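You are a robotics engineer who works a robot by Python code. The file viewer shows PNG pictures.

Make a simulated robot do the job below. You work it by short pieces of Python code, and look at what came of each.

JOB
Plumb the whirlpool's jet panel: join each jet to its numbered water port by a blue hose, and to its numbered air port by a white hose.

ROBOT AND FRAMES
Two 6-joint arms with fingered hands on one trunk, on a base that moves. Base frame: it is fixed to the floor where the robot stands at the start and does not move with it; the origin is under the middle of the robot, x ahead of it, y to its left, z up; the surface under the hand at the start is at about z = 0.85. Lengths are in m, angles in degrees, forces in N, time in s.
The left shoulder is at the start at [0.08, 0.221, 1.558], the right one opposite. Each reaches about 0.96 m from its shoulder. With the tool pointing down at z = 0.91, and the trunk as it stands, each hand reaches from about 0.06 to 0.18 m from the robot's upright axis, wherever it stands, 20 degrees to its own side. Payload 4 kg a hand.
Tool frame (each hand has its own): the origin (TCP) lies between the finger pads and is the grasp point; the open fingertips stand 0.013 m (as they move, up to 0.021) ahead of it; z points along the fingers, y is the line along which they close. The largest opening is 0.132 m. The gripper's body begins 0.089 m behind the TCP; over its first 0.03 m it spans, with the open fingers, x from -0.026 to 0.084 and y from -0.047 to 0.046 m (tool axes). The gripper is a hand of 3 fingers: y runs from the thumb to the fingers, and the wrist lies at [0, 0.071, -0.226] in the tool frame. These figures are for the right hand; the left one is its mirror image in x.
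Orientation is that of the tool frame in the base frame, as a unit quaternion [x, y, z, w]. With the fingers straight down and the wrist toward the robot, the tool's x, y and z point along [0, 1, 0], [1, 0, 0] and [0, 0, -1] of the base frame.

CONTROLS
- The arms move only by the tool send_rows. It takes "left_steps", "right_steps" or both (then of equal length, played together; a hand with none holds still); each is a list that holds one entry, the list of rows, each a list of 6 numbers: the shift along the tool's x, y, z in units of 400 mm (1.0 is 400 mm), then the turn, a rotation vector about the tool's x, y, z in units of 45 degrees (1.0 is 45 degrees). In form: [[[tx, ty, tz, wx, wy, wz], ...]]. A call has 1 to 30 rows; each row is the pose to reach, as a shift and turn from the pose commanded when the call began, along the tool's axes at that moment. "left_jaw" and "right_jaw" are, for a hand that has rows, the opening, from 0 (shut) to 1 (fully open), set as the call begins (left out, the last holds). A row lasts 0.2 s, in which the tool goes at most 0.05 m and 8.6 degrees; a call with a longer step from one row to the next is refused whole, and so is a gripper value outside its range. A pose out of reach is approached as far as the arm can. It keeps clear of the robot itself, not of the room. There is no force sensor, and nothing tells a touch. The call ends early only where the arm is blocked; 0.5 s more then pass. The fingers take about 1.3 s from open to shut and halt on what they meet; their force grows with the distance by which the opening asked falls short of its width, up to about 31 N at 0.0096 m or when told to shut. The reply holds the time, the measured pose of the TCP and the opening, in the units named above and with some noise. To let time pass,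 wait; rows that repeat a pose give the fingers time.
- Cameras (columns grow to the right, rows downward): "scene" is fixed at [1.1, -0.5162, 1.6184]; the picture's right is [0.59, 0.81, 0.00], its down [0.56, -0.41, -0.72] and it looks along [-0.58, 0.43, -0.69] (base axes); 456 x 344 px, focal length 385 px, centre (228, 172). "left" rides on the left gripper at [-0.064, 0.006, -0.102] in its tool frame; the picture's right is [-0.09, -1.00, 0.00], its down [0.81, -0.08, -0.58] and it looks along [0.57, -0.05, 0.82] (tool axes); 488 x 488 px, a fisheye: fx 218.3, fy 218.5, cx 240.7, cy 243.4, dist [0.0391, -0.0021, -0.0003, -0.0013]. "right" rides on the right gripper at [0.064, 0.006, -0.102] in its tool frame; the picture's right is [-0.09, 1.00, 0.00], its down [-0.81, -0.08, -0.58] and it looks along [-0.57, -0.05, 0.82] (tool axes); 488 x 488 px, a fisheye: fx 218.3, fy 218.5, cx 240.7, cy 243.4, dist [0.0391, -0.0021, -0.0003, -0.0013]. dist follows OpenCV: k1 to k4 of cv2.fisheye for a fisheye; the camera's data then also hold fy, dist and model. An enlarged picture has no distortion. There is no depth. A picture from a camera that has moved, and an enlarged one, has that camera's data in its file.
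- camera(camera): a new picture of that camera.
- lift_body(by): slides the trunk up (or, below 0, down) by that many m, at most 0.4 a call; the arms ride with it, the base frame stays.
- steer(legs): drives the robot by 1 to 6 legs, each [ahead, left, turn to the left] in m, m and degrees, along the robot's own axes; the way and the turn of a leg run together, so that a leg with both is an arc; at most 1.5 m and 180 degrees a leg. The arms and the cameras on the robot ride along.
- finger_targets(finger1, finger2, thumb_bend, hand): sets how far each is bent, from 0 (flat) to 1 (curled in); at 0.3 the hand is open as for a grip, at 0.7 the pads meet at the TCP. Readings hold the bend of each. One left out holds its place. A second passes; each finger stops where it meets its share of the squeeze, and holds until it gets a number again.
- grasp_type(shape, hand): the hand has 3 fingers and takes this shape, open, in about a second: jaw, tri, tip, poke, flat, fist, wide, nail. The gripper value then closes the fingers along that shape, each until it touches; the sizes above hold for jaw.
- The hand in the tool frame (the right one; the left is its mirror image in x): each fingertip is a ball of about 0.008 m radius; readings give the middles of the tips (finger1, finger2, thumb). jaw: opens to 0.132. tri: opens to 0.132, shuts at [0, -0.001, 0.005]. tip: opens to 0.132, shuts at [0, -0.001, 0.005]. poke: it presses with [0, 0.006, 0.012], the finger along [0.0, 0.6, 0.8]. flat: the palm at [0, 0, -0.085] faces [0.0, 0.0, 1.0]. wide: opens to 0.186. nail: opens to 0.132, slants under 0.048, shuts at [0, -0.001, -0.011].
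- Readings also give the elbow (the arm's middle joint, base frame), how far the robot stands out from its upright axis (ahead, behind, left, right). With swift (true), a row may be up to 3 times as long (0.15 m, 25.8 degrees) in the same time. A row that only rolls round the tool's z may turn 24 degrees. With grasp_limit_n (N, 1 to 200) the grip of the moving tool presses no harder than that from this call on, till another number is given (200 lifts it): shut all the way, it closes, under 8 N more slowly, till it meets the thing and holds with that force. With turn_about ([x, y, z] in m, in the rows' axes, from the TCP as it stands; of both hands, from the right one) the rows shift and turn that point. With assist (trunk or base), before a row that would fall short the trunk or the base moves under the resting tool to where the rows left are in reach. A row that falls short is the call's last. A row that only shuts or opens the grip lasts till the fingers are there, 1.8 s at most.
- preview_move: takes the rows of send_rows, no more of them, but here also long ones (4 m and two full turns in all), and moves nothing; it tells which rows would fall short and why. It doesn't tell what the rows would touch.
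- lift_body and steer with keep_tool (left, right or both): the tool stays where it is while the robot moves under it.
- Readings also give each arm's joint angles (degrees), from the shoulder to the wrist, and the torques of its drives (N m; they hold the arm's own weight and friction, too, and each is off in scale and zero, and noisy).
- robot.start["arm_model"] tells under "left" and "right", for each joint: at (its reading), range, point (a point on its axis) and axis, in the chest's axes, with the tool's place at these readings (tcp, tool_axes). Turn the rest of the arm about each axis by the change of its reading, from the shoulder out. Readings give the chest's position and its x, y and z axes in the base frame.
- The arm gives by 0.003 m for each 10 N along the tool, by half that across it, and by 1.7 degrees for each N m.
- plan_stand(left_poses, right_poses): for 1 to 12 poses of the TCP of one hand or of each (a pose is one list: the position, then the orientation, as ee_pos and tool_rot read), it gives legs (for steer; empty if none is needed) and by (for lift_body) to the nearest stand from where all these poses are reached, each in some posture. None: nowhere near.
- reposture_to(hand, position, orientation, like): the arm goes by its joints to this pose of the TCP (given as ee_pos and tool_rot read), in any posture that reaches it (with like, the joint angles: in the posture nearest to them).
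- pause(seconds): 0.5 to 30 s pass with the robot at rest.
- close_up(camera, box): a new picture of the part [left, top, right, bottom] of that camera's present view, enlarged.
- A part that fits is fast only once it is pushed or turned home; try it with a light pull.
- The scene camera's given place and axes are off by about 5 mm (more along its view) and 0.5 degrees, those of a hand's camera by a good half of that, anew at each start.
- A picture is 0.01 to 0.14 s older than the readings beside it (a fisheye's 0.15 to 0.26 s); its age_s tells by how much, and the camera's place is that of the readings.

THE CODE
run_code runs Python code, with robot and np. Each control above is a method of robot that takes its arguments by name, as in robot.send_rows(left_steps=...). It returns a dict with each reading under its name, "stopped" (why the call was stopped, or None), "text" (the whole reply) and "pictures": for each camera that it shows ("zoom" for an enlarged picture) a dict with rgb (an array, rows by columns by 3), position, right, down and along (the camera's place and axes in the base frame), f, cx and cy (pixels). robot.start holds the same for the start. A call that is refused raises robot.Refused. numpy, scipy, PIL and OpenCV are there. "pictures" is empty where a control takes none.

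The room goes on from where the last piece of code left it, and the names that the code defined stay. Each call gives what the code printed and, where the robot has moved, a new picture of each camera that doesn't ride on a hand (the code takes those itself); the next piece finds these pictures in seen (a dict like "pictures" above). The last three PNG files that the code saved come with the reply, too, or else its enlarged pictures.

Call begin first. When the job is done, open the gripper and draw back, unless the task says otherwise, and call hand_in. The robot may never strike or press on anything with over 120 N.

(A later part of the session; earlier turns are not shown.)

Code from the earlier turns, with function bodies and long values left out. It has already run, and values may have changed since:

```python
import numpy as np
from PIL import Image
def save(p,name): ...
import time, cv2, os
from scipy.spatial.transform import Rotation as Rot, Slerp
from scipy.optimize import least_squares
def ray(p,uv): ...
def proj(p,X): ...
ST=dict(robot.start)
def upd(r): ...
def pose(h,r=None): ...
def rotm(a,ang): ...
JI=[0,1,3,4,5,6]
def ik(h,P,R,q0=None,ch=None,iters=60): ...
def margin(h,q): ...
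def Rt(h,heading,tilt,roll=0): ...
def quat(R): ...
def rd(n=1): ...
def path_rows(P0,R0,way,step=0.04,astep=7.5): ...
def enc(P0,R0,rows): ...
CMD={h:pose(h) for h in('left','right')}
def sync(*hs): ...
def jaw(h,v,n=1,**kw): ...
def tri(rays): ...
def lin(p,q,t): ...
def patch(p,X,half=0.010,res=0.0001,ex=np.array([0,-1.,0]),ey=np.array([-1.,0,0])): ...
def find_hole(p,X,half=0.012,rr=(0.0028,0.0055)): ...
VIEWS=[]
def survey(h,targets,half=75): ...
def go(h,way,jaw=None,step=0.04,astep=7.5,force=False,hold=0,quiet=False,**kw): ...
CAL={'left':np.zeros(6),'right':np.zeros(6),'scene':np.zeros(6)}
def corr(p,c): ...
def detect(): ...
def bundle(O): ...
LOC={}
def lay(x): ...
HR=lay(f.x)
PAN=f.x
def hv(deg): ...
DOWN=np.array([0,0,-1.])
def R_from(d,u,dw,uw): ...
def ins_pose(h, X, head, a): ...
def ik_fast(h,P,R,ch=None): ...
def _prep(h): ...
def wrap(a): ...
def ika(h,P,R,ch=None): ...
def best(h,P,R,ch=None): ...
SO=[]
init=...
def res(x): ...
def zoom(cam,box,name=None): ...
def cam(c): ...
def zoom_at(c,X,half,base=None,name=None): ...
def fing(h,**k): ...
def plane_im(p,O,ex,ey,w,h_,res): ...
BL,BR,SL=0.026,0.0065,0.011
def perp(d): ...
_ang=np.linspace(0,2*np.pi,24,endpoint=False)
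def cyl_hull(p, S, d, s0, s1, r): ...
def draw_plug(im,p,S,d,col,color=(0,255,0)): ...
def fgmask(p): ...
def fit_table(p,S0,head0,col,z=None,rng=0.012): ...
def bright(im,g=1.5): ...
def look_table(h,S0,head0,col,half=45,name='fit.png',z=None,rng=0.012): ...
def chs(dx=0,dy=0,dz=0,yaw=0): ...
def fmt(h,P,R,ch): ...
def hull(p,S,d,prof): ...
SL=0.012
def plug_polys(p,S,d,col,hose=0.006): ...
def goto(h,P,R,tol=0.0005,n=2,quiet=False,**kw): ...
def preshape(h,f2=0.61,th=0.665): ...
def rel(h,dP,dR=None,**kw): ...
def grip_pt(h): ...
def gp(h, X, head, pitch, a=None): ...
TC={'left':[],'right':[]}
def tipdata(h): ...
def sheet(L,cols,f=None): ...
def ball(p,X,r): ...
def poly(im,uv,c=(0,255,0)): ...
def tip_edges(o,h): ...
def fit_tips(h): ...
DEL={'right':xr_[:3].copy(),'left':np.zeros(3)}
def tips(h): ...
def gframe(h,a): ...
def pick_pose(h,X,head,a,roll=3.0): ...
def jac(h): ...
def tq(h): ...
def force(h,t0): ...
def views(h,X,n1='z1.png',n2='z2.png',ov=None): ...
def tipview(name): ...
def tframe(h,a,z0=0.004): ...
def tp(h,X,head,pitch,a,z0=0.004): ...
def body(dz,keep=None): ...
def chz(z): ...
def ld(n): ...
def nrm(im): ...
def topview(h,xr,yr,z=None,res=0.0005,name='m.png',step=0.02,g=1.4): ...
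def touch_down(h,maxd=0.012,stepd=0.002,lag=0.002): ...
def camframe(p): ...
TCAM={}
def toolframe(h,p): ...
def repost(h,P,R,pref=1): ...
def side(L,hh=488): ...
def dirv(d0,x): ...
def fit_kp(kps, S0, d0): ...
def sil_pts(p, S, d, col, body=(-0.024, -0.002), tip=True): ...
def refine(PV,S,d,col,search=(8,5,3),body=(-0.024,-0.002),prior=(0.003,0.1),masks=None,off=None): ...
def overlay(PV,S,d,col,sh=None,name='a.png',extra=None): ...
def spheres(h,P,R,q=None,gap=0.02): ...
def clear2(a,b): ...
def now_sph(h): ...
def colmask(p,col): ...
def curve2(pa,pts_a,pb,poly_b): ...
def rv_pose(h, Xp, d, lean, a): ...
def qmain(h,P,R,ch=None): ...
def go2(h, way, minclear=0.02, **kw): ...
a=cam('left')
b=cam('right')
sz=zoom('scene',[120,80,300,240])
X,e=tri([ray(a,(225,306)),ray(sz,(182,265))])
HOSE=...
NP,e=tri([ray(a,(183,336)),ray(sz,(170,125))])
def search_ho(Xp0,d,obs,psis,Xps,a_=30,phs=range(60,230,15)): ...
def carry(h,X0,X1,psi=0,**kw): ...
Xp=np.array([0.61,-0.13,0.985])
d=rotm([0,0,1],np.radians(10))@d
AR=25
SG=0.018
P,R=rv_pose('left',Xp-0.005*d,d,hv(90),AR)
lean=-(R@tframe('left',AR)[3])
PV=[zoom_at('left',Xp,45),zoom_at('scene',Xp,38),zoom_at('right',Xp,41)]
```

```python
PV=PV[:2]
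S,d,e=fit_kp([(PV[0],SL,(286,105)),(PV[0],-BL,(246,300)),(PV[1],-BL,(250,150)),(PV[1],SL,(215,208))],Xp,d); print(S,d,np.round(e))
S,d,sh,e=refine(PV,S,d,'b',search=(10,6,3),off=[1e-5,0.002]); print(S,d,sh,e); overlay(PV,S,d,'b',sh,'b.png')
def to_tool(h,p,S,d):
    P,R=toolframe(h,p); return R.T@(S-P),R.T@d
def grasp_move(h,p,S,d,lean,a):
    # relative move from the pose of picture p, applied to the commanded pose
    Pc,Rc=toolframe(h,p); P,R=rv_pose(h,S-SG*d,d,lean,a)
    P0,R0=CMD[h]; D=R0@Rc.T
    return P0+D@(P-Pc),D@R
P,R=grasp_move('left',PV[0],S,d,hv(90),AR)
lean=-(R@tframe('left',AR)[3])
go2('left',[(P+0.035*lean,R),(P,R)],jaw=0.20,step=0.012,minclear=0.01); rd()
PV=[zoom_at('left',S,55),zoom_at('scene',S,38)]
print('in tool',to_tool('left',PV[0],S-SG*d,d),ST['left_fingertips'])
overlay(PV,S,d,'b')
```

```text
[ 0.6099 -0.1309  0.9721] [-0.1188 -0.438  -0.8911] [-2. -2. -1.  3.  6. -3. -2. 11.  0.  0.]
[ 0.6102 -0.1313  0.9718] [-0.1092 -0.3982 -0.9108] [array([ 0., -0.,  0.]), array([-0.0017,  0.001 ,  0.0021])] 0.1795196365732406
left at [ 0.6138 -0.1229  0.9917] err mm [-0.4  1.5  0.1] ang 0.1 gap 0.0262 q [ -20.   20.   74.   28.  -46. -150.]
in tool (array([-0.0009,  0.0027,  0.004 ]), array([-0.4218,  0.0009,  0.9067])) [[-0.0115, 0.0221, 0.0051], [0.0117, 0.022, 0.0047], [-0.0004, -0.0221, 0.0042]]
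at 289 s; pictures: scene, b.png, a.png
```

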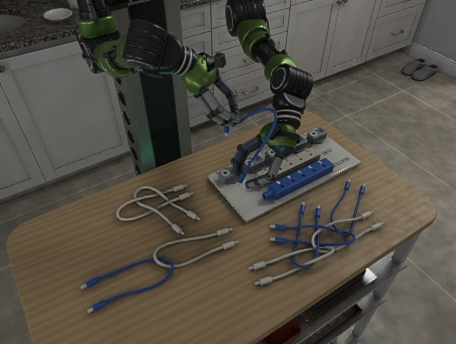

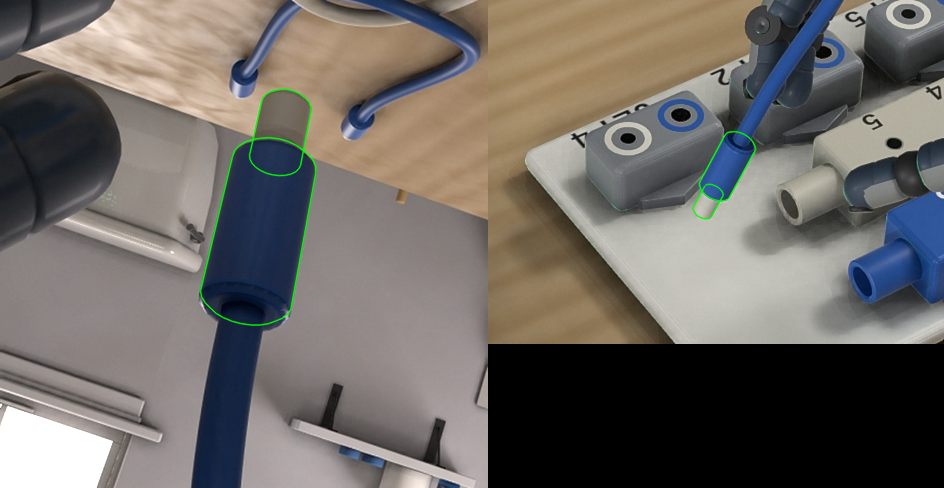

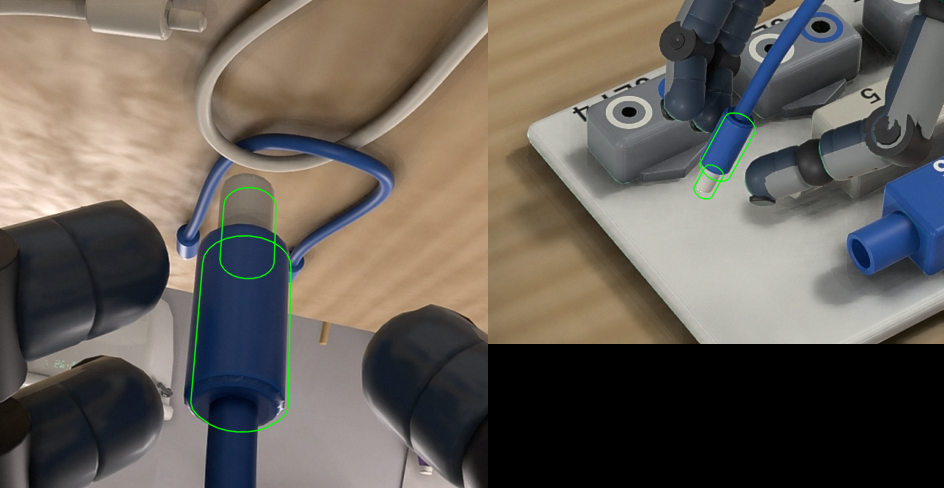

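```python
S,d,sh,e=refine(PV,S,d,'b',search=(12,6,3),off=[1e-5,0.002]); print(S,d,sh,e)
print('in tool',to_tool('left',PV[0],S-SG*d,d)); overlay(PV,S,d,'b',sh,'b.png')
P,R=grasp_move('left',PV[0],S,d,hv(90),AR); print((P-CMD['left'][0])*1000)
go('left',(P,R))
jaw('left',0.0,n=8,grasp_limit_n=200); rd(); print(ST['left_fingertips'],ST['left_finger_gap'])
PV=[zoom_at('left',S,55),zoom_at('scene',S,38)]
overlay(PV,S,d,'b')
```

```text
[ 0.6093 -0.1276  0.9707] [-0.1058 -0.3832 -0.9176] [array([ 0.,  0., -0.]), array([-0.0021, -0.0016,  0.0008])] 0.20984132011696022
in tool (array([-0.004 ,  0.0035,  0.0022]), array([-0.4365, -0.0033,  0.8997]))
[-0.6433  3.656  -0.2614]
left at [ 0.6129 -0.1208  0.9913] err mm [-0.7 -0.1 -0. ] ang 0.6 gap 0.0262 q [ -20.   20.   74.   28.  -46. -149.]
[[-0.0119, -0.0054, -0.0015], [0.0121, 0.0002, 0.0018], [-0.0004, 0.0008, -0.002]] 0.0001
at 292 s; pictures: scene, b.png, a.png
```

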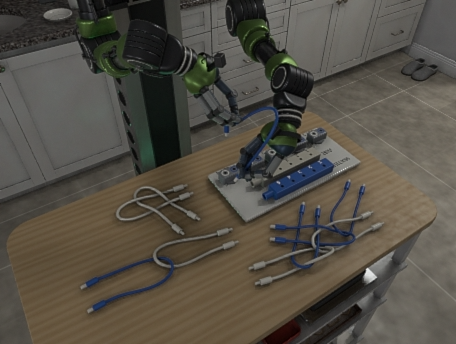

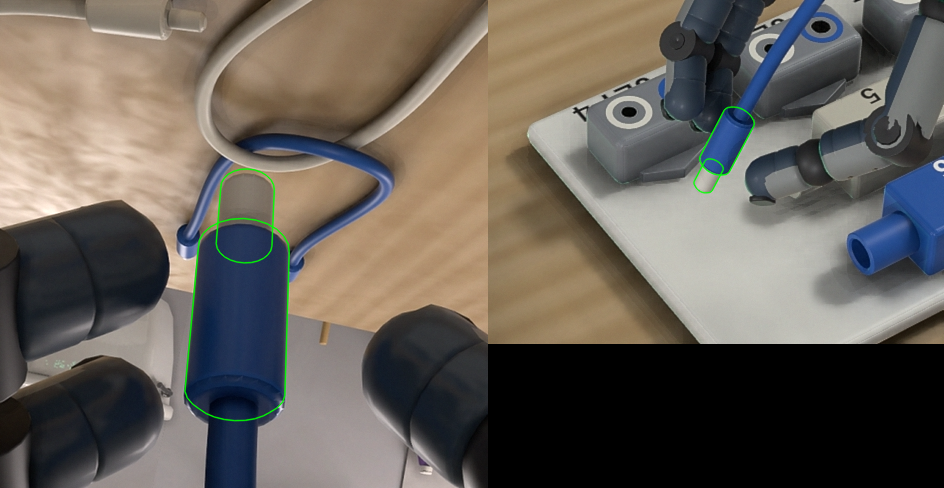

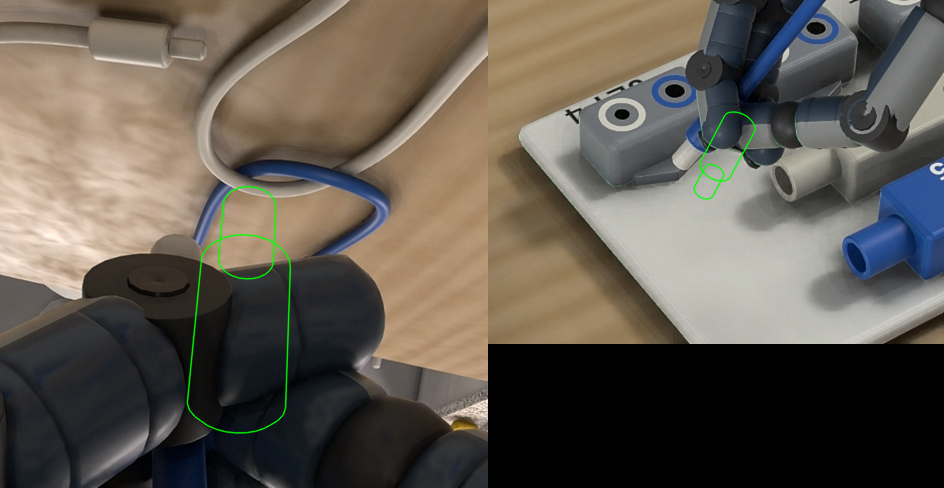

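```python
print(ST['left_bend'])
PV=[zoom_at('left',S,80),zoom_at('scene',S,38),zoom_at('right',S,60)]
Image.fromarray(side([bright(p['rgb'],1.7) for p in PV])).save('a.png')
```

```text
[0.77, 0.73, 0.79]
at 292 s; pictures: a.png
```

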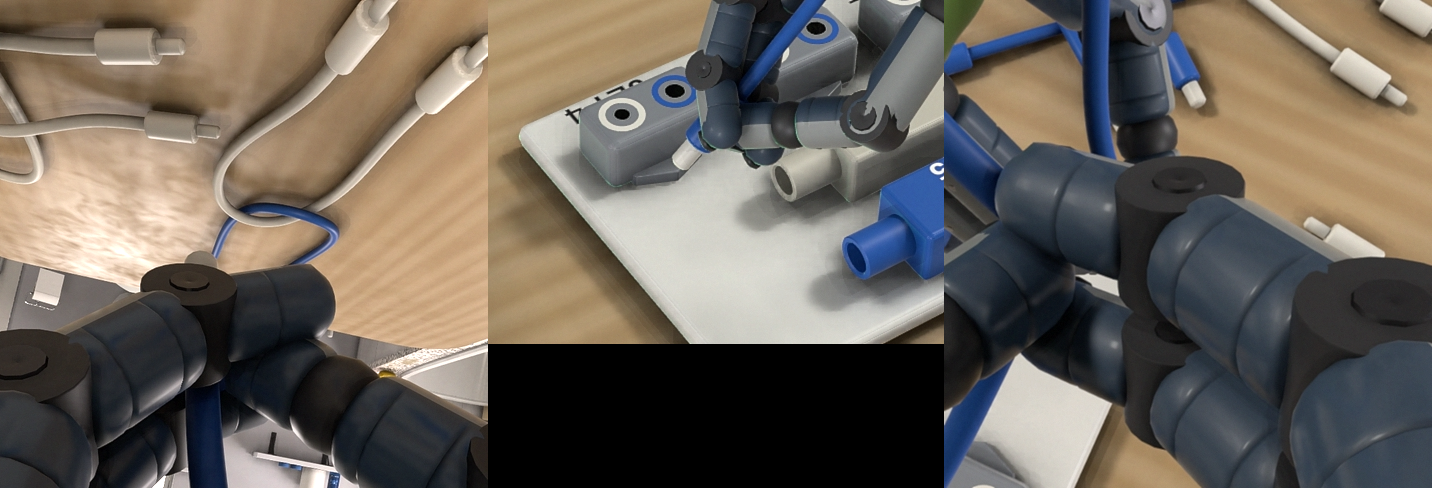

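```python
fing('left',thumb_bend=0.55)
fing('left',finger1=0.52); print(ST['left_bend'])
a1=zoom_at('scene',S,38)
fing('left',finger2=0.55); fing('left',finger1=0.55); upd(robot.pause(seconds=2)); print(ST['left_bend'])
PV=[zoom_at('left',S,55),zoom_at('scene',S,38)]
overlay(PV+[a1],S,d,'b')
```

```text
[0.5, 0.8, 0.55]
[0.55, 0.55, 0.55]
at 300 s; pictures: scene, a.png
```

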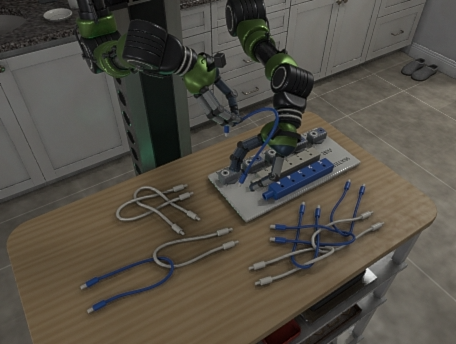

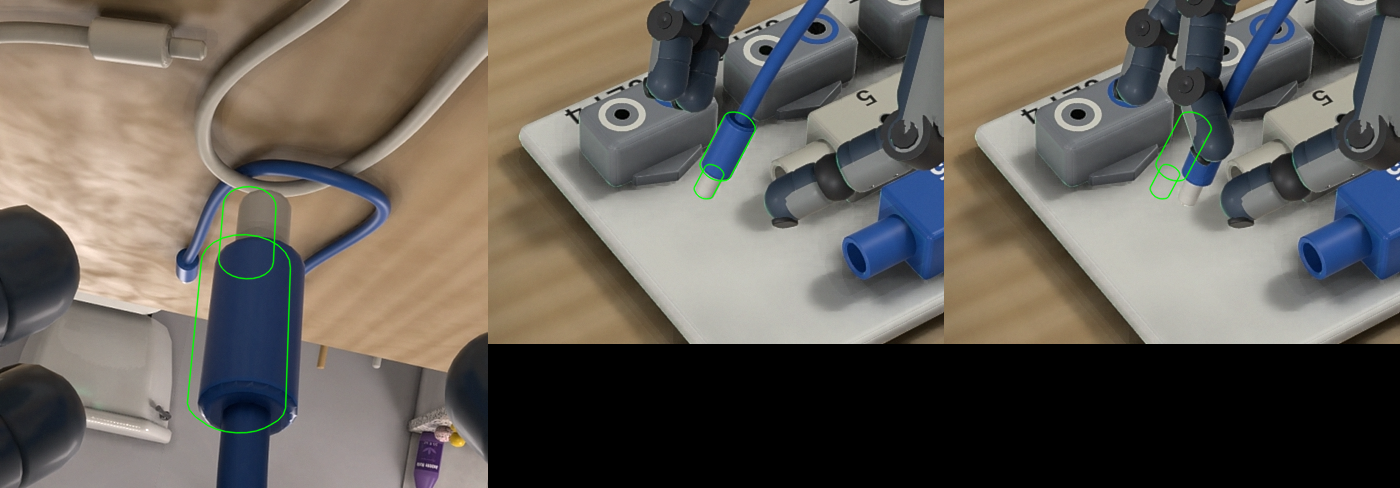

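```python
upd(robot.grasp_type(shape='tri',hand='left'))
jaw('left',0.14); print(ST['left_fingertips'])
jaw('left',0.002/0.132,n=1,grasp_limit_n=5); print(ST['left_fingertips'],ST['left_finger_gap'])
L=[]
for i in range(3):
    upd(robot.pause(seconds=[0.5,3,6][i])); print(ST['left_fingertips'],ST['left_finger_gap'])
    PV=[zoom_at('left',S,55),zoom_at('scene',S,38)]
    overlay(PV,S,d,'b'); L.append(np.array(Image.open('a.png')))
Image.fromarray(sheet(L,2,0.8)).save('a.png')
```

```text
[[-0.0124, 0.0175, 0.005], [0.0116, 0.0176, 0.0049], [0.001, -0.0195, 0.0034]]
[[-0.0121, 0.0133, 0.0061], [0.0112, 0.0078, 0.0054], [-0.0005, -0.0093, 0.0049]] 0.0004
[[-0.0121, 0.0133, 0.0061], [0.0115, 0.0071, 0.005], [-0.0005, -0.0093, 0.0049]] 0.0007
[[-0.0121, 0.0133, 0.0061], [0.0115, 0.0071, 0.005], [-0.0005, -0.0093, 0.0049]] 0.0007
[[-0.0121, 0.0133, 0.0061], [0.012, 0.0075, 0.0049], [-0.0001, -0.0091, 0.0049]] 0.0
at 314 s; pictures: scene, a.png
```

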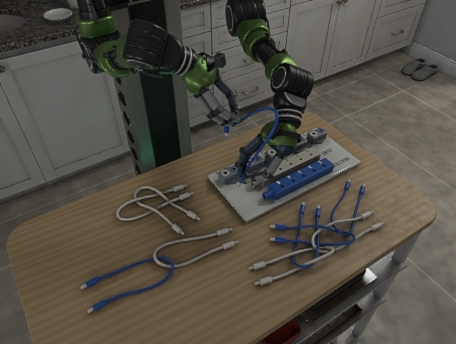

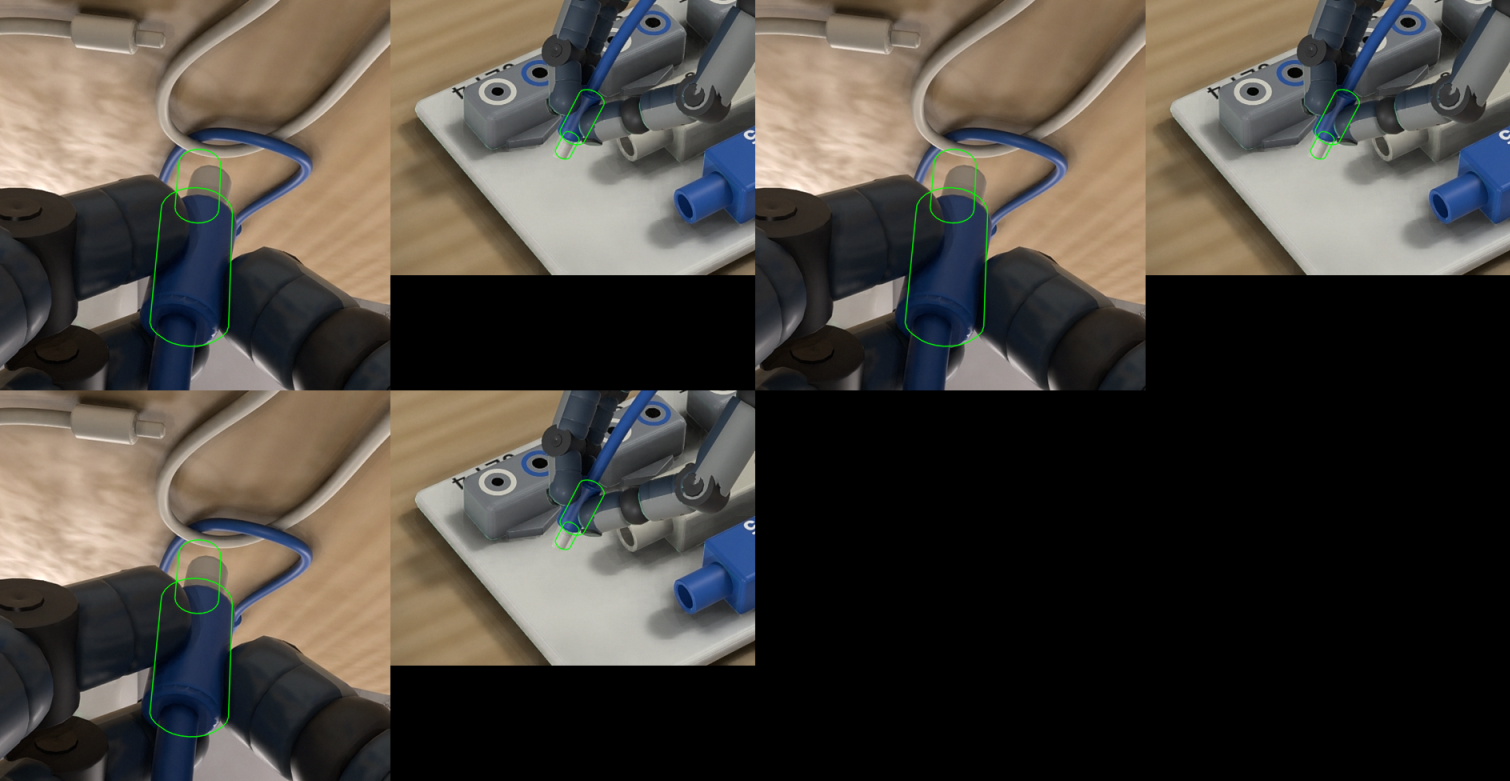

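```python
def finger_mask(h,p,own,shift=0,grow=0.0008):
    P,R=toolframe(h,p) if own else pose(h)
    T=np.array(ST[h+'_fingertips'])+DEL[h]; m=np.zeros(p['rgb'].shape[:2],np.uint8)
    for i,t in enumerate(T):
        r=(0.009 if i==2 else 0.0078)+grow
        back=np.array([0,-0.58,-0.815]) if i==2 else np.array([0,0.72,-0.69])
        pts=np.vstack([ball(p,P+R@(t+s*back)+shift,r) for s in(0,0.028)])
        cv2.fillConvexPoly(m,cv2.convexHull(np.round(pts).astype(np.int32))[:,0],1)
    return m
def inhand(h,St,dt,col,name='a.png',search=(12,7,4),prior=(0.003,0.12),scene=True,PV=None):
    if PV is None:
        rd(); P,R=pose(h); X=P+R@(St-0.003*dt)
        PV=[zoom_at(h,X,48)]+([zoom_at('scene',X,38)] if scene else [])
    P,R=toolframe(h,PV[0])
    masks=[finger_mask(h,PV[0],True)]+[None]*(len(PV)-1)
    S,d,sh,e=refine(PV,P+R@St,R@dt,col,search=search,prior=prior,masks=masks,off=[1e-5]+[0.0015]*(len(PV)-1))
    def ex(im,p,i):
        if i==0: im[cv2.Canny(masks[0]*255,50,100)>0]=(255,0,0)
    if name: overlay(PV,S,d,col,sh,name,ex)
    St,dt=R.T@(S-P),R.T@d
    print('in hand: shoulder',np.round(St*1000,1),'dir',np.round(dt,3),'a %.0f'%np.degrees(np.arctan2(abs(dt[0]),dt[2])),'axis at z=4:',np.round((St+dt*(0.0047-St[2])/dt[2])[:2]*1000,1),'s %.1f'%(1000*(St[2]-0.0047)/dt[2]),'res %.2f'%e,'sh',[np.round(s*1000,1) for s in sh[1:]])
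    return St,dt,PV
S,d,e=fit_kp([(PV[0],SL,(263,226)),(PV[0],-BL,(220,402)),(PV[1],-BL,(250,121)),(PV[1],SL,(214,187))],S,d); print(S,d,np.round(e))
St,dt=to_tool('left',PV[0],S,d); print(St,dt)
St,dt,PV=inhand('left',St,dt,'b',PV=PV)
```

```text
[ 0.6104 -0.1288  0.9722] [ 0.0194 -0.5269 -0.8497] [-1. -1. -0.  1.  4. -6. -2.  9.  1. -0.]
[-0.0089  0.0022  0.0196] [-0.269  -0.1237  0.9552]
in hand: shoulder [-9.3  1.9 21.9] dir [-0.137 -0.078  0.988] a 8 axis at z=4: [-6.9  3.3] s 17.4 res 0.48 sh [array([-1.4,  1.2,  1.9])]
at 314 s; pictures: a.png
```

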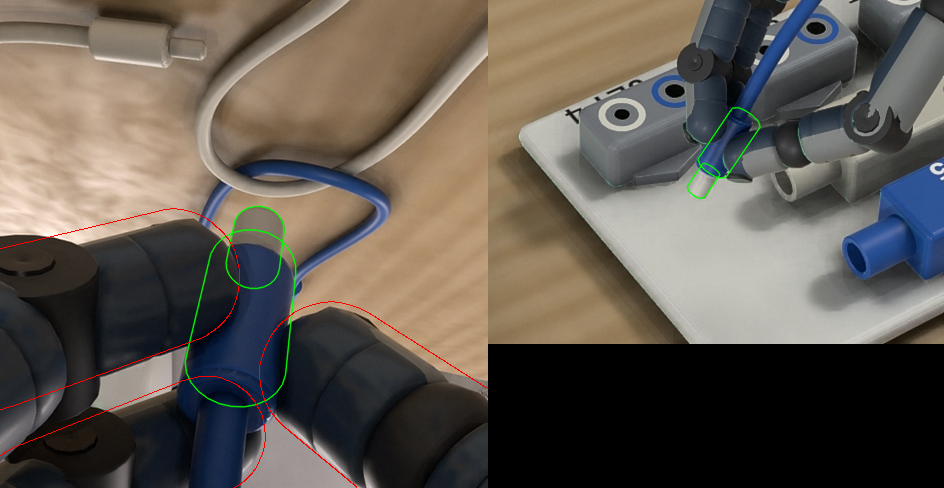

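```python
def grads(p,sig):
    F=cv2.GaussianBlur(np.log(p['rgb'].astype(np.float32)+10),(0,0),sig)
    F=np.dstack([F.mean(2),1.5*(F[...,2]-F[...,0])])
    return np.dstack([cv2.Sobel(F,cv2.CV_32F,1,0,ksize=3),cv2.Sobel(F,cv2.CV_32F,0,1,ksize=3)])*(sig*2.5/8)
def nz(v): return v/np.linalg.norm(v,axis=-1,keepdims=True)
def outline(p,S,d,col,hose=True):
    # S,d: (N,3). returns points (N,M,3), tangents (N,M,3), weights (N,M)
    sr=0.004 if col=='b' else 0.003
    v=nz(S-p['position']); n=nz(np.cross(d,v)); w=np.cross(n,d)      # w: across the plug, away from the camera
    ca=(v*d).sum(1); sa=np.sqrt(1-ca**2); sg=np.where(ca>0,1.,-1.)[:,None]
    Ps=[];Ts=[];Ws=[]; one=np.ones(len(S))
    def add(s,rv,t,wt): Ps.append(S+np.asarray(s)[...,None]*d+rv if np.ndim(s) else S+s*d+rv); Ts.append(t); Ws.append(wt*one)
    hid=np.sqrt(BR**2-sr**2)*np.maximum(ca,0)/np.maximum(sa,0.1)
    for k in(1,-1):
        for s in np.linspace(-0.0245,-0.0015,9): add(s,k*BR*n,d,1)
        for s in np.linspace(0.0015,0.0103,6): add(s,k*sr*n,d,np.clip((s-hid+0.0005)/0.001,0,1))
    def arc(s,r,side_,angs,wt):
        for t in np.radians(angs): add(s,r*(side_*w*np.cos(t)+n*np.sin(t)),-side_*w*np.sin(t)+n*np.cos(t),wt)
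    ph=np.arctan2(np.abs(ca),sa)[:,None]; rr=lambda r0:(r0-0.001+0.001*np.sin(ph)); ss=0.001*(np.cos(ph[:,0])-1)
    arc(SL-0.0002+ss,rr(sr),-sg,(-50,-25,0,25,50),1.3)
    arc(0+ss,rr(BR),-sg,(-60,-40,-20,0,20,40,60),1.0)
    arc(-BL-ss,rr(BR),sg,(-70,-55,-40,40,55,70),1.0)
    arc(-BL+0*ss,rr(BR),-sg,(-55,-35,-12,12,35,55),0.25*np.clip(ca*3,0,1))
    return np.stack(Ps,1),np.stack(Ts,1),np.stack(Ws,1)
def escore(p,G,mask,S,d,col,cap):
    Pn,Tn,W=outline(p,S,d,col); uv=proj(p,Pn); t=nz(proj(p,Pn+1e-4*Tn)-uv)
    u=uv[...,0].astype(np.float32); v=uv[...,1].astype(np.float32)
    g=cv2.remap(G,u,v,cv2.INTER_LINEAR)
    gn=np.hypot(-t[...,1]*g[...,0]+t[...,0]*g[...,2],-t[...,1]*g[...,1]+t[...,0]*g[...,3])
    gt=np.hypot(t[...,0]*g[...,0]+t[...,1]*g[...,2],t[...,0]*g[...,1]+t[...,1]*g[...,3])
    e=np.maximum(gn-1.5*gt,0); e=e/(e+cap)
    if mask is not None:
        m=cv2.remap(mask.astype(np.float32),u,v,cv2.INTER_LINEAR); e=e*(1-m)+0.4*m
    return (e*W).sum(1)+0.4*(1-np.minimum(W,1)).sum(1)
def gfit(PV,S0,d0,col,sig=(0.003,0.12),off=None,masks=None,extra=None,N=1500,seed=0):
    rs=np.random.RandomState(seed); nv=len(PV); off=off or [1e-5]+[0.0015]*(nv-1); masks=masks or [None]*nv
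    e_,f_=perp(d0); sd=np.r_[[sig[0]]*3,[sig[1]]*2,np.repeat(off,2)]
    def unpack(x):
        d=nz(d0+x[:,3:4]*e_+x[:,4:5]*f_); S=S0+x[:,:3]+0.008*(d-d0)
        sh=[x[:,5+2*i,None]*np.array(p['right'])+x[:,6+2*i,None]*np.array(p['down']) for i,p in enumerate(PV)]
        return S,d,sh
    mu=np.zeros(len(sd)); Cv=np.diag(sd**2); Gs={}
    for it,mm in enumerate([0.9]*4+[0.55]*4+[0.3]*4+[0.17]*5):
        if mm not in Gs: Gs[mm]=[grads(p,max(0.9,mm*p['f']*0.001/np.linalg.norm(S0-p['position']))) for p in PV]
        x=rs.multivariate_normal(mu,Cv,N*(3 if it==0 else 1),check_valid='ignore'); S,d,sh=unpack(x)
        sc=sum(escore(p,G,m,S+s_,d,col,0.18) for p,G,m,s_ in zip(PV,Gs[mm],masks,sh))-0.5*((x/sd)**2).sum(1)*0.5
        if extra: sc=sc+extra(S,d)
        el=x[np.argsort(-sc)[:N//15]]; mu=el.mean(0); Cv=np.cov(el.T)*1.5+np.diag((sd*0.004)**2)
    S,d,sh=unpack(mu[None]); q=[float(escore(p,G,m,S+s_,d,col,0.18)[0]/54) for p,G,m,s_ in zip(PV,Gs[mm],masks,sh)]
    return S[0],d[0],[s[0] for s in sh],np.round(q,2)
def finger_mask(h,p,own=True,which=(0,),grow=0.0004):
    P,R=toolframe(h,p) if own else pose(h)
    T=np.array(ST[h+'_fingertips'])+DEL[h]; m=np.zeros(p['rgb'].shape[:2],np.uint8)
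    for i in which:
        t=T[i]; r=(0.009 if i==2 else 0.0078)+grow
        back=np.array([0,-0.58,-0.815]) if i==2 else np.array([0,0.85,-0.53])
        pts=np.vstack([ball(p,P+R@(t+s*back),r) for s in(0,0.028)])
        cv2.fillConvexPoly(m,cv2.convexHull(np.round(pts).astype(np.int32))[:,0],1)
    return m
def contact_prior(T):
    def f(S,d):
        o=0
        for t,r in zip(T,(0.0131,0.0131,0.0147)):
            v=t-S; s=(v*d).sum(1); rad=np.linalg.norm(v-s[:,None]*d,axis=1)
            ax=np.maximum(0,np.maximum(s+0.001,-BL+0.001-s)); dist=np.hypot(rad-0.0055,ax)+0.0055
            o=o-0.5*((dist-r)/0.0009)**2
        return o
    return f
def inhand(h,St,dt,col,name='a.png',sig=(0.003,0.15),others=('scene',),PV=None):
    if PV is None:
        rd(); P,R=pose(h); X=P+R@(St-0.006*dt)
        PV=[zoom_at(h,X,48)]+[zoom_at(c,X,38 if c=='scene' else 41) for c in others]
    P,R=toolframe(h,PV[0]); T=P+(np.array(ST[h+'_fingertips'])+DEL[h])@R.T
    masks=[finger_mask(h,PV[0])]+[None]*(len(PV)-1)
    S,d,sh,q=gfit(PV,P+R@St,R@dt,col,sig,masks=masks,extra=contact_prior(T))
    if name: overlay(PV,S,d,col,sh,name)
    St,dt=R.T@(S-P),R.T@d
    print('in hand: shoulder',np.round(St*1000,1),'dir',np.round(dt,3),'a %.0f'%np.degrees(np.arctan2(abs(dt[0]),dt[2])),'axis at z=4:',np.round((St+dt*(0.0047-St[2])/dt[2])[:2]*1000,1),'s %.1f'%(1000*(St[2]-0.0047)/dt[2]),'q',q,'sh',[np.round(s*1000,1) for s in sh[1:]])
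    return St,dt,PV
def nominal(h,a):
    P0,n,dt,ut=tframe(h,a); return P0+[0,0.0035,0]+SG*dt,dt
t=time.time()
St,dt,PV=inhand('left',*nominal('left',22),'b',PV=PV); print(time.time()-t)
```

```text
in hand: shoulder [-7.9  2.2 21.5] dir [-0.301 -0.103  0.948] a 18 axis at z=4: [-2.6  4. ] s 17.7 q [0.55 0.35] sh [array([-0.9,  0.9,  1.3])]
1.7304413318634033
at 314 s; pictures: a.png
```

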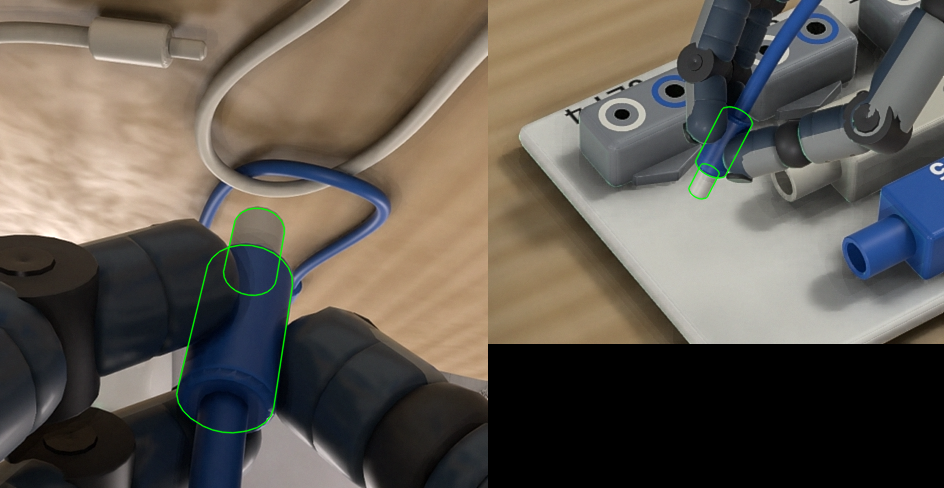

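```python
def lerp(A_,B_,s):
    rv=Rot.from_matrix(A_[1].T@B_[1]).as_rotvec(); return A_[0]+(np.asarray(B_[0])-A_[0])*s,A_[1]@Rot.from_rotvec(rv*s).as_matrix()
def go_both(ways,step=0.02,astep=5,minclear=0.015,dry=False):
    # ways: list of dicts hand->(P,R)
    cur=dict(CMD); rows={'left':[],'right':[]}
    for w in ways:
        w={h:w.get(h,cur[h]) for h in cur}
        n=max(len(path_rows(*cur[h],[w[h]],step,astep)) for h in cur)
        for h in cur: rows[h]+=[lerp(cur[h],w[h],(i+1)/n) for i in range(n)]
        cur={h:rows[h][-1] for h in cur}
    q={h:np.array(ST[h+'_joint angles']) for h in cur}; m=9; mg=999
    for i in range(len(rows['left'])):
        sp={}
        for h in cur:
            q[h],e=ik(h,*rows[h][i],q[h]); mg=min(mg,margin(h,q[h]))
            if e>2e-3: raise RuntimeError('%s row %d out of reach %s'%(h,i,np.round(q[h])))
            sp[h]=spheres(h,*rows[h][i],q[h],ST[h+'_finger_gap'])
        m=min(m,clear2(sp['left'],sp['right']))
    print('both: rows',i+1,'clear %.3f'%m,'margin %.0f'%mg,{h:np.round(q[h][JI]).tolist() for h in q})
    if m<minclear: raise RuntimeError('clearance')
    if dry: return
    for i in range(0,len(rows['left']),30):
        r=upd(robot.send_rows(**{h+'_steps':[enc(*CMD[h],rows[h][i:i+30])] for h in cur}))
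        for h in cur: CMD[h]=rows[h][i:i+30][-1]
        extra=[l for l in r['text'].split('\n') if l.split(':')[0] not in robot.start and 'allow a turn' not in l]
        if extra: print('NOTE',extra)
        if r['stopped'] or max(np.linalg.norm(pose(h)[0]-CMD[h][0]) for h in cur)>0.012:
            print('STOPPED',r['stopped']); sync(); raise RuntimeError('stopped')
def plug_pose(h,St,dt,Xtip,head,dw=DOWN):
    c=np.array([1. if h=='right' else -1.,0,0]); R=R_from(dt,c,dw,hv(head)); return np.asarray(Xtip)-R@(St+SL*dt),R
def follow(lead,target,other,frac=1.0,shift=0):
    P0,R0=CMD[lead]; D=target[1]@R0.T; Po,Ro=CMD[other]
    Df=Rot.from_rotvec(Rot.from_matrix(D).as_rotvec()*frac).as_matrix()
    return target[0]+Df@(Po-P0)+shift,Df@Ro
tgt=plug_pose('left',St,dt,HR['W4']+[0,0,0.05],100)
for fr in (1,0.5,0):
    g=follow('left',tgt,'right',fr); print(fr,g[0],g[1][:,2])
    try: go_both([{'left':tgt,'right':g}],dry=True)
    except RuntimeError as e: print(e)
```

```text
1 [ 0.5812 -0.0232  1.0936] [ 0.5856  0.6627 -0.4668]
both: rows 8 clear 0.043 margin 19 {'left': [-14.0, 21.0, 81.0, -0.0, -65.0, -150.0], 'right': [1.0, 4.0, 99.0, 85.0, -84.0, 53.0]}
0.5 [0.5782 0.0095 1.1029] [ 0.6163  0.497  -0.6108]
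both: rows 8 clear 0.022 margin 20 {'left': [-14.0, 21.0, 81.0, -0.0, -65.0, -150.0], 'right': [-8.0, 4.0, 108.0, 65.0, -80.0, 65.0]}
0 [0.5765 0.0437 1.1035] [ 0.6409  0.2988 -0.7071]
both: rows 8 clear -0.015 margin 20 {'left': [-14.0, 21.0, 81.0, -0.0, -65.0, -150.0], 'right': [-19.0, 7.0, 111.0, 45.0, -81.0, 75.0]}
clearance
at 314 s; pictures: none, as the robot has not moved
```

```python
def both_to(lead,tgt,frac=1.0,**kw):
    o='left' if lead=='right' else 'right'
    go_both([{lead:tgt,o:follow(lead,tgt,o,frac)}],**kw)
both_to('left',tgt)
tgt=plug_pose('left',St,dt,HR['W4']+[0,0,0.018],100); both_to('left',tgt)
St,dt,PV=inhand('left',St,dt,'b',name='b.png',sig=(0.002,0.08))
def holes_offset(p,keys_=None,sig=0.0012,half=0.009):
    O=[]
    for k in keys_ or HR:
        v=HR[k]-p['position']
        if v@p['along']<0.3*np.linalg.norm(v): continue
        f=find_hole(p,HR[k],half)
        if f and (f[1]>0.0039)==(k[0]=='W' or k[-1]=='w'): O.append((k,proj(p,f[0])))
    if not O: return None,[]
    f=least_squares(lambda x:np.concatenate([(proj(p,HR[k]+x)-uv)/0.5 for k,uv in O]+[x/sig]),np.zeros(3),x_scale=1e-3,loss='soft_l1')
    return f.x,[k for k,_ in O]
pw=zoom('left',[140,40,340,240]); print(holes_offset(pw),holes_offset(PV[0]),holes_offset(PV[1]))
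im=bright(pw['rgb'],1.3)
def circ(X,r=0.0045): return X+r*np.c_[np.cos(_ang),np.sin(_ang),0*_ang]
for k in HR:
    if (HR[k]-pw['position'])@pw['along']>0.03: poly(im,proj(pw,circ(HR[k])),(255,255,0))
Image.fromarray(im).save('a.png')
```

```text
both: rows 8 clear 0.043 margin 19 {'left': [-14.0, 21.0, 81.0, -0.0, -65.0, -150.0], 'right': [1.0, 4.0, 99.0, 85.0, -84.0, 53.0]}
both: rows 2 clear 0.046 margin 22 {'left': [-14.0, 21.0, 76.0, -0.0, -60.0, -150.0], 'right': [1.0, 3.0, 94.0, 85.0, -83.0, 48.0]}
in hand: shoulder [-7.   2.2 21. ] dir [-0.244 -0.131  0.961] a 14 axis at z=4: [-2.8  4.5] s 16.9 q [0.58 0.5 ] sh [array([-1.5,  0.2,  1.3])]
(array([-0.0005,  0.0042, -0.0017]), ['W2', 'A3', 'W3', 'A4', 'A5']) (None, []) (array([ 0.,  0., -0.]), ['A1', 'A2', 'W3', 'A4', 'W4', 'A5', 'W5', 'J5w', 'J5a'])
at 321 s; pictures: scene, b.png, a.png
```

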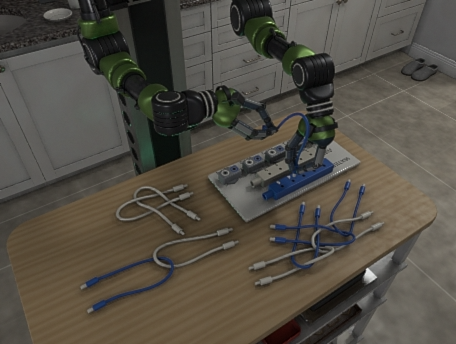

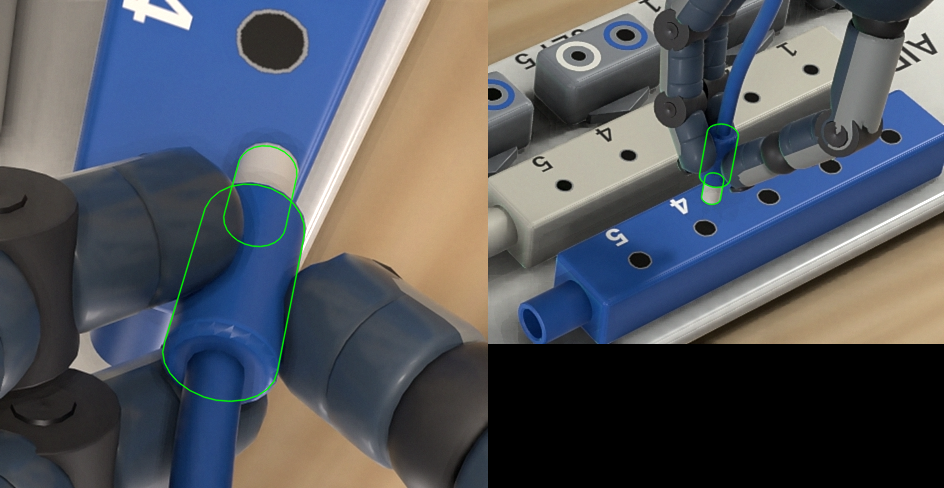

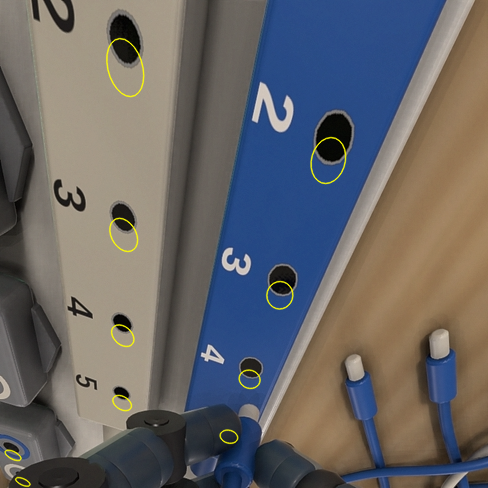

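```python
def uncorr(p,c):
    A_=np.array([p['right'],p['down'],p['along']]).T@Rot.from_rotvec(c[3:]).as_matrix().T
    q=dict(p); q['position']=np.array(p['position'])-A_@c[:3]; q['right'],q['down'],q['along']=A_.T; return q
DF={h:fit_tips(h)[:3] for h in TC}
Q=np.array([0,0,0.004])
TRAW={}
for h in TC:
    t,Rc=TCAM[h]; Rr=Rc@Rot.from_rotvec(CAL[h][3:]).as_matrix().T; TRAW[h]=(t-Rr@CAL[h][:3],Rr)
QC={h:TCAM[h][1].T@(Q+DF[h]-TCAM[h][0]) for h in TC}
def tcam(h,c): t,Rr=TRAW[h]; return t+Rr@c[:3],Rr@Rot.from_rotvec(c[3:]).as_matrix()
O=detect()
VIEWS.append(dict(h='left',p=uncorr(pw,CAL['left']),pose=pose('left'),vid=ST['time']))
for k in ('W2','W3','W4','A3','A4','A5'):
    f=find_hole(pw,HR[k]+[-0.0005,0.0042,-0.0017],0.009)
    if f: O.append((len(VIEWS)-1,k,proj(pw,f[0]),f[1]))
def lay(x):
    c_,s2=np.cos(x[2]),np.sin(x[2]); return {k:np.array([x[0]+c_*u-s2*v,x[1]+s2*u+c_*v,x[3]]) for k,(u,v) in LOC.items()}
vids=sorted({v['vid'] for v in VIEWS}); vi=[vids.index(v['vid']) for v in VIEWS]
def res(x):
    c={'left':x[:6],'right':x[6:12]}; Hh=lay(x[12:16]); dv=x[16:].reshape(-1,6)
    pcs=[corr(v['p'],c[v['h']]+dv[vi[i]]) for i,v in enumerate(VIEWS)]
    out=[(proj(pcs[i],Hh[k])-uv)/0.6 for i,k,uv,_ in O if k not in('J3w','J3a','J4a')]
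    for h in c:
        t,Rc=tcam(h,c[h]); out.append((Rc.T@(Q-t)-QC[h])/[0.0004,0.0004,0.0007])
    return np.concatenate(out+[(dv/([0.0008]*3+[0.002]*3)).ravel(),x[:12]/(([0.003]*3+[0.005]*3)*2)])
f=least_squares(res,np.r_[CAL['left'],CAL['right'],PAN,0.8967,np.zeros(6*len(vids))],x_scale=1e-3,loss='soft_l1')
print(f.x[:6],f.x[6:12],f.x[12:16],f.cost); print(np.round(f.x[16:].reshape(-1,6)*1000,1))
for h,c in(('left',f.x[:6]),('right',f.x[6:12])):
    t,Rc=tcam(h,c); print(h,(Rc.T@(Q-t)-QC[h])*1000,t)
FB=f.x
```

```text
left delta,radii mm [-3.1879 -0.4082 -2.6026  8.1867  9.1637] sd [0.417  0.3155 0.5965 0.214  0.2534] rms 0.9622197352782496
right delta,radii mm [ 2.7487  1.1251 -2.1766  7.8238  9.2023] sd [0.4154 0.3027 0.5709 0.2892 0.1778] rms 0.410954325573489
[-0.0015  0.0007  0.0037 -0.0123  0.0031  0.0017] [-0.0017 -0.001   0.001  -0.0019  0.0043 -0.0012] [ 0.5751  0.0715 -0.0589  0.8935] 26.66745549562589
[[-0.7 -0.3  0.3  1.1 -0.6 -1. ]
 [ 0.5 -0.2  0.5  0.2 -0.6 -0. ]
 [-0.2 -0.1  0.3 -0.5  1.2  0.3]
 [-0.1  0.2  0.1  0.1  0.1  0.2]
 [ 0.2  0.1 -0.9 -2.4  0.8 -0.2]
 [-0.2 -0.  -0.4 -0.1 -0.2  0.3]
 [-0.  -0.2 -0.3  0.4 -0.6  0.8]
 [-0.9  0.4  0.2 -0.9  0.3  0.1]
 [ 0.4 -0.1 -1.2  0.3 -0.1 -0.6]
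 [ 0.4  0.1 -0.2  1.2  0.  -1. ]
 [-0.2  0.1  0.3 -1.  -0.5  1.8]
 [-0.4 -0.1  0.9  0.4  0.4 -0.1]
 [ 0.5 -0.2 -0.3  0.5  0.7 -0.1]
 [ 0.   0.6  0.  -1.5 -0.2  0. ]
 [-0.9 -0.2 -0.2  0.3 -0.2 -0.3]]
left [0.2453 0.2171 0.4557] [-0.0615  0.008  -0.0989]
right [-0.0271 -0.1784  0.032 ] [ 0.0646  0.0043 -0.1018]
at 321 s; pictures: none, as the robot has not moved
```

```python
St=St-DF['left']
CAL['left']=FB[:6].copy(); CAL['right']=FB[6:12].copy(); HR=lay(FB[12:16]); H=dict(HR); ZT=0.850
for h in TC: TCAM[h]=tcam(h,CAL[h]); DEL[h]=np.zeros(3)
SO=[(p,uv,HR[k]) for (p,uv,_),k in zip(SO,init)]
def res(x):
    return np.concatenate([(proj(corr(p,x),X)-uv)/1.0 for p,uv,X in SO]+[x/([0.005,0.005,0.008]+[0.009]*3)])
f=least_squares(res,np.zeros(6),x_scale=1e-3); CAL['scene']=f.x; print(f.x)
St=St+DF['left']-[-0.0012,-0.0006,0.0007]
def align_look(h,k,St,dt,col,sig=(0.002,0.08),others=('scene',)):
    rd(); P,R=pose(h); X=P+R@(St+0.004*dt); base=cam(h)
    PV=[zoom_at(h,(X+HR[k])/2+[0,0,0.008],62,base)]+[zoom_at(c,X,38 if c=='scene' else 41) for c in others]
    St,dt,PV=inhand(h,St,dt,col,name=None,sig=sig,PV=PV)
    Pc,Rc=toolframe(h,PV[0]); S=Pc+Rc@St; d=Rc@dt
    pw=zoom_at(h,HR[k]+0.03*nz((base['position']-HR[k])*[1,1,0]),85,base)
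    o,ks=holes_offset(pw); o=np.zeros(3) if o is None else o
    f=find_hole(PV[0],HR[k]+o,0.007); Hh=HR[k]+o if f is None else f[0]
    tip=S+SL*d
    print('offset',np.round(o*1000,1),ks,'own hole',None if f is None else np.round((f[0]-HR[k])*1000,1))
    print('tip - hole mm',np.round((tip-Hh)*1000,1),'tilt',np.round(np.degrees(d[:2]),1))
    def ex(im,p,i):
        hh=Hh if i==0 else HR[k]
        poly(im,proj(p,circ(hh,0.0045 if col=='b' else 0.0036)),(255,255,0))
        q=proj(p,np.array([hh,hh+[0,0,0.05]])); cv2.line(im,tuple(np.round(q[0]).astype(int)),tuple(np.round(q[1]).astype(int)),(255,0,255),1,cv2.LINE_AA)
    overlay(PV,S,d,col,[np.zeros(3)]+[HR[k]-Hh]*len(others),'a.png',ex)
    return St,dt,tip-Hh,d
St,dt,err,d=align_look('left','W4',St,dt,'b')
```

```text
[-0.0019  0.003   0.0027 -0.011  -0.0061 -0.0055]
in hand: shoulder [-3.8  3.3 21.4] dir [-0.183 -0.119  0.976] a 11 axis at z=4: [-0.6  5.3] s 17.1 q [0.54 0.49] sh [array([-0.6,  0.4,  0.7])]
offset [ 1.  -0.1 -0.1] ['W2', 'A3', 'W3', 'A4', 'W4', 'A5'] own hole [ 1.  -0.1 -0.1]
tip - hole mm [ 3.  -5.7 21.6] tilt [ 1.7 -6.9]
at 327 s; pictures: scene, a.png
```

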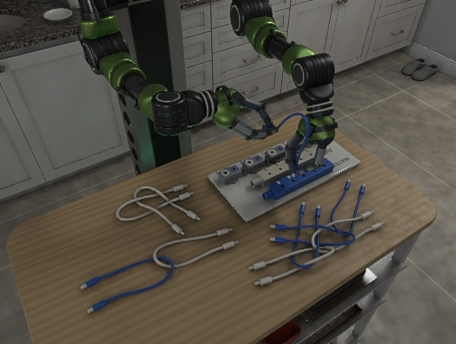

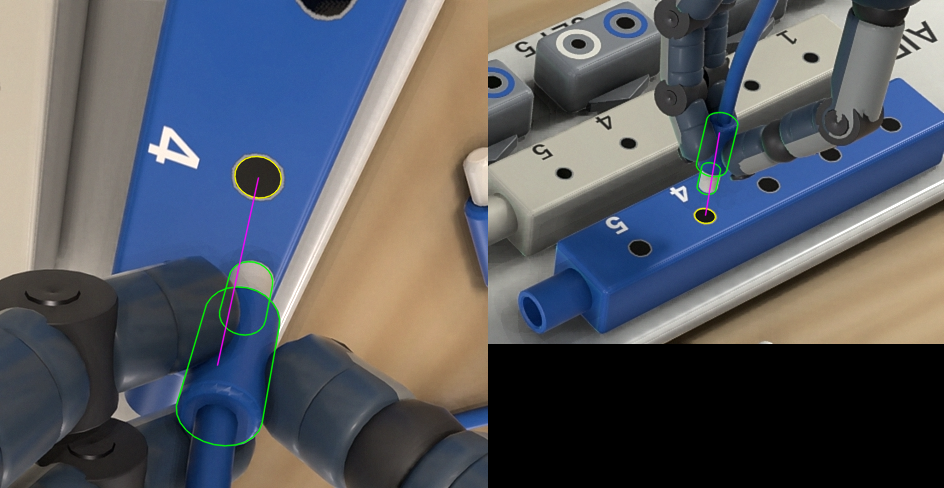

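```python
def correct(h,St,dt,err,d,height,other=True):
    P0,R0=CMD[h]; tip=P0+R0@(St+SL*dt)
    ax=np.cross(d,DOWN); D=Rot.from_rotvec(ax).as_matrix(); R=D@R0
    tip2=tip-err+[0,0,height]; tg=(tip2-R@(St+SL*dt),R)
    if other: both_to(h,tg,step=0.008,astep=3)
    else: go(h,tg,step=0.008,astep=3,quiet=True)
correct('left',St,dt,err,d,0.004)
St,dt,err,d=align_look('left','W4',St,dt,'b')
```

```text
both: rows 4 clear 0.046 margin 22 {'left': [-17.0, 23.0, 72.0, -8.0, -61.0, -148.0], 'right': [3.0, 4.0, 85.0, 93.0, -86.0, 42.0]}
in hand: shoulder [-3.4  3.4 20.9] dir [-0.136 -0.097  0.986] a 8 axis at z=4: [-1.1  5. ] s 16.4 q [0.52 0.44] sh [array([-0.8, -1. ,  0.1])]
offset [1.3 0.2 0.3] ['W2', 'A3', 'W3', 'A4'] own hole None
tip - hole mm [-0.1 -1.   5. ] tilt [-0.7 -3.1]
at 333 s; pictures: scene, a.png
```

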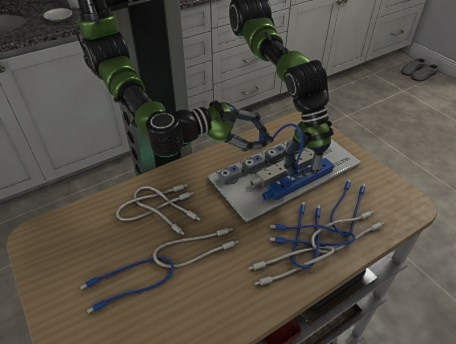

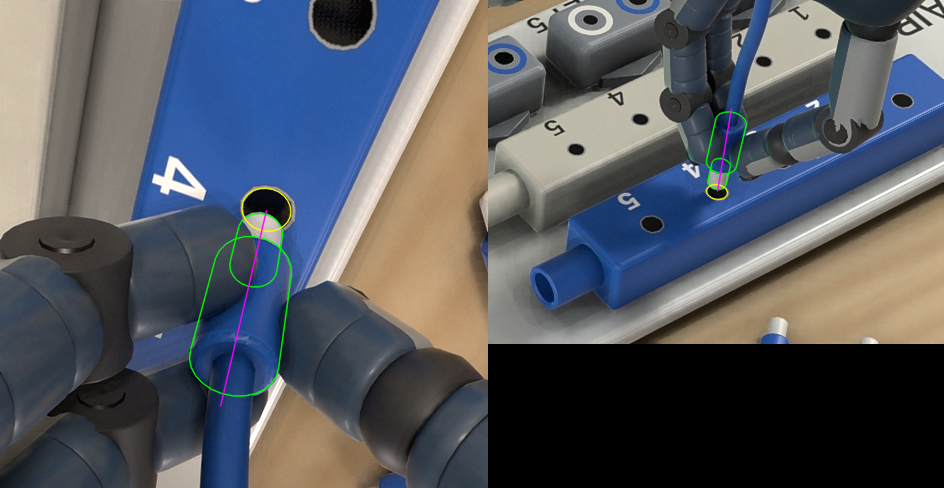

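```python
correct('left',St,dt,err+[0,-0.0003,0],d,0.003,other=False)
z0=pose('left')[0][2]; c0_=CMD['left'][0][2]; t0=tq('left'); L=[]
for i in range(9):
    rel('left',[0,0,-0.002])
    F=force('left',t0); print(i,'cmd depth %.1f'%((c0_-CMD['left'][0][2])*1000-3),'meas %.1f'%((z0-pose('left')[0][2])*1000-3),'F',np.round(F,1),ST['left_finger_gap'])
    if i%2==0: L.append(bright(zoom_at('scene',HR['W4']+[0,0,0.012],25)['rgb']))
    if F[2]>12: break
Image.fromarray(sheet(L,3)).save('a.png')
```

```text
0 cmd depth -1.0 meas -0.9 F [-2.6 -0.5  1.5] 0.0008
1 cmd depth 1.0 meas 2.6 F [-1.5  0.5  1.9] 0.0009
2 cmd depth 3.0 meas 2.6 F [-0.8 -0.5  3.1] 0.001
3 cmd depth 5.0 meas 4.3 F [-2.  -0.2  5.6] 0.0006
4 cmd depth 7.0 meas 5.9 F [-2.6  0.1  7.1] 0.0
5 cmd depth 9.0 meas 7.1 F [ 0.6 -0.1  5.5] 0.0
6 cmd depth 11.0 meas 8.6 F [-1.2  0.2  9.2] 0.0
7 cmd depth 13.0 meas 9.9 F [-2.6  0.3 10.4] 0.0
8 cmd depth 15.0 meas 11.4 F [-2.6  1.  11.3] 0.0
at 342 s; pictures: scene, a.png
```

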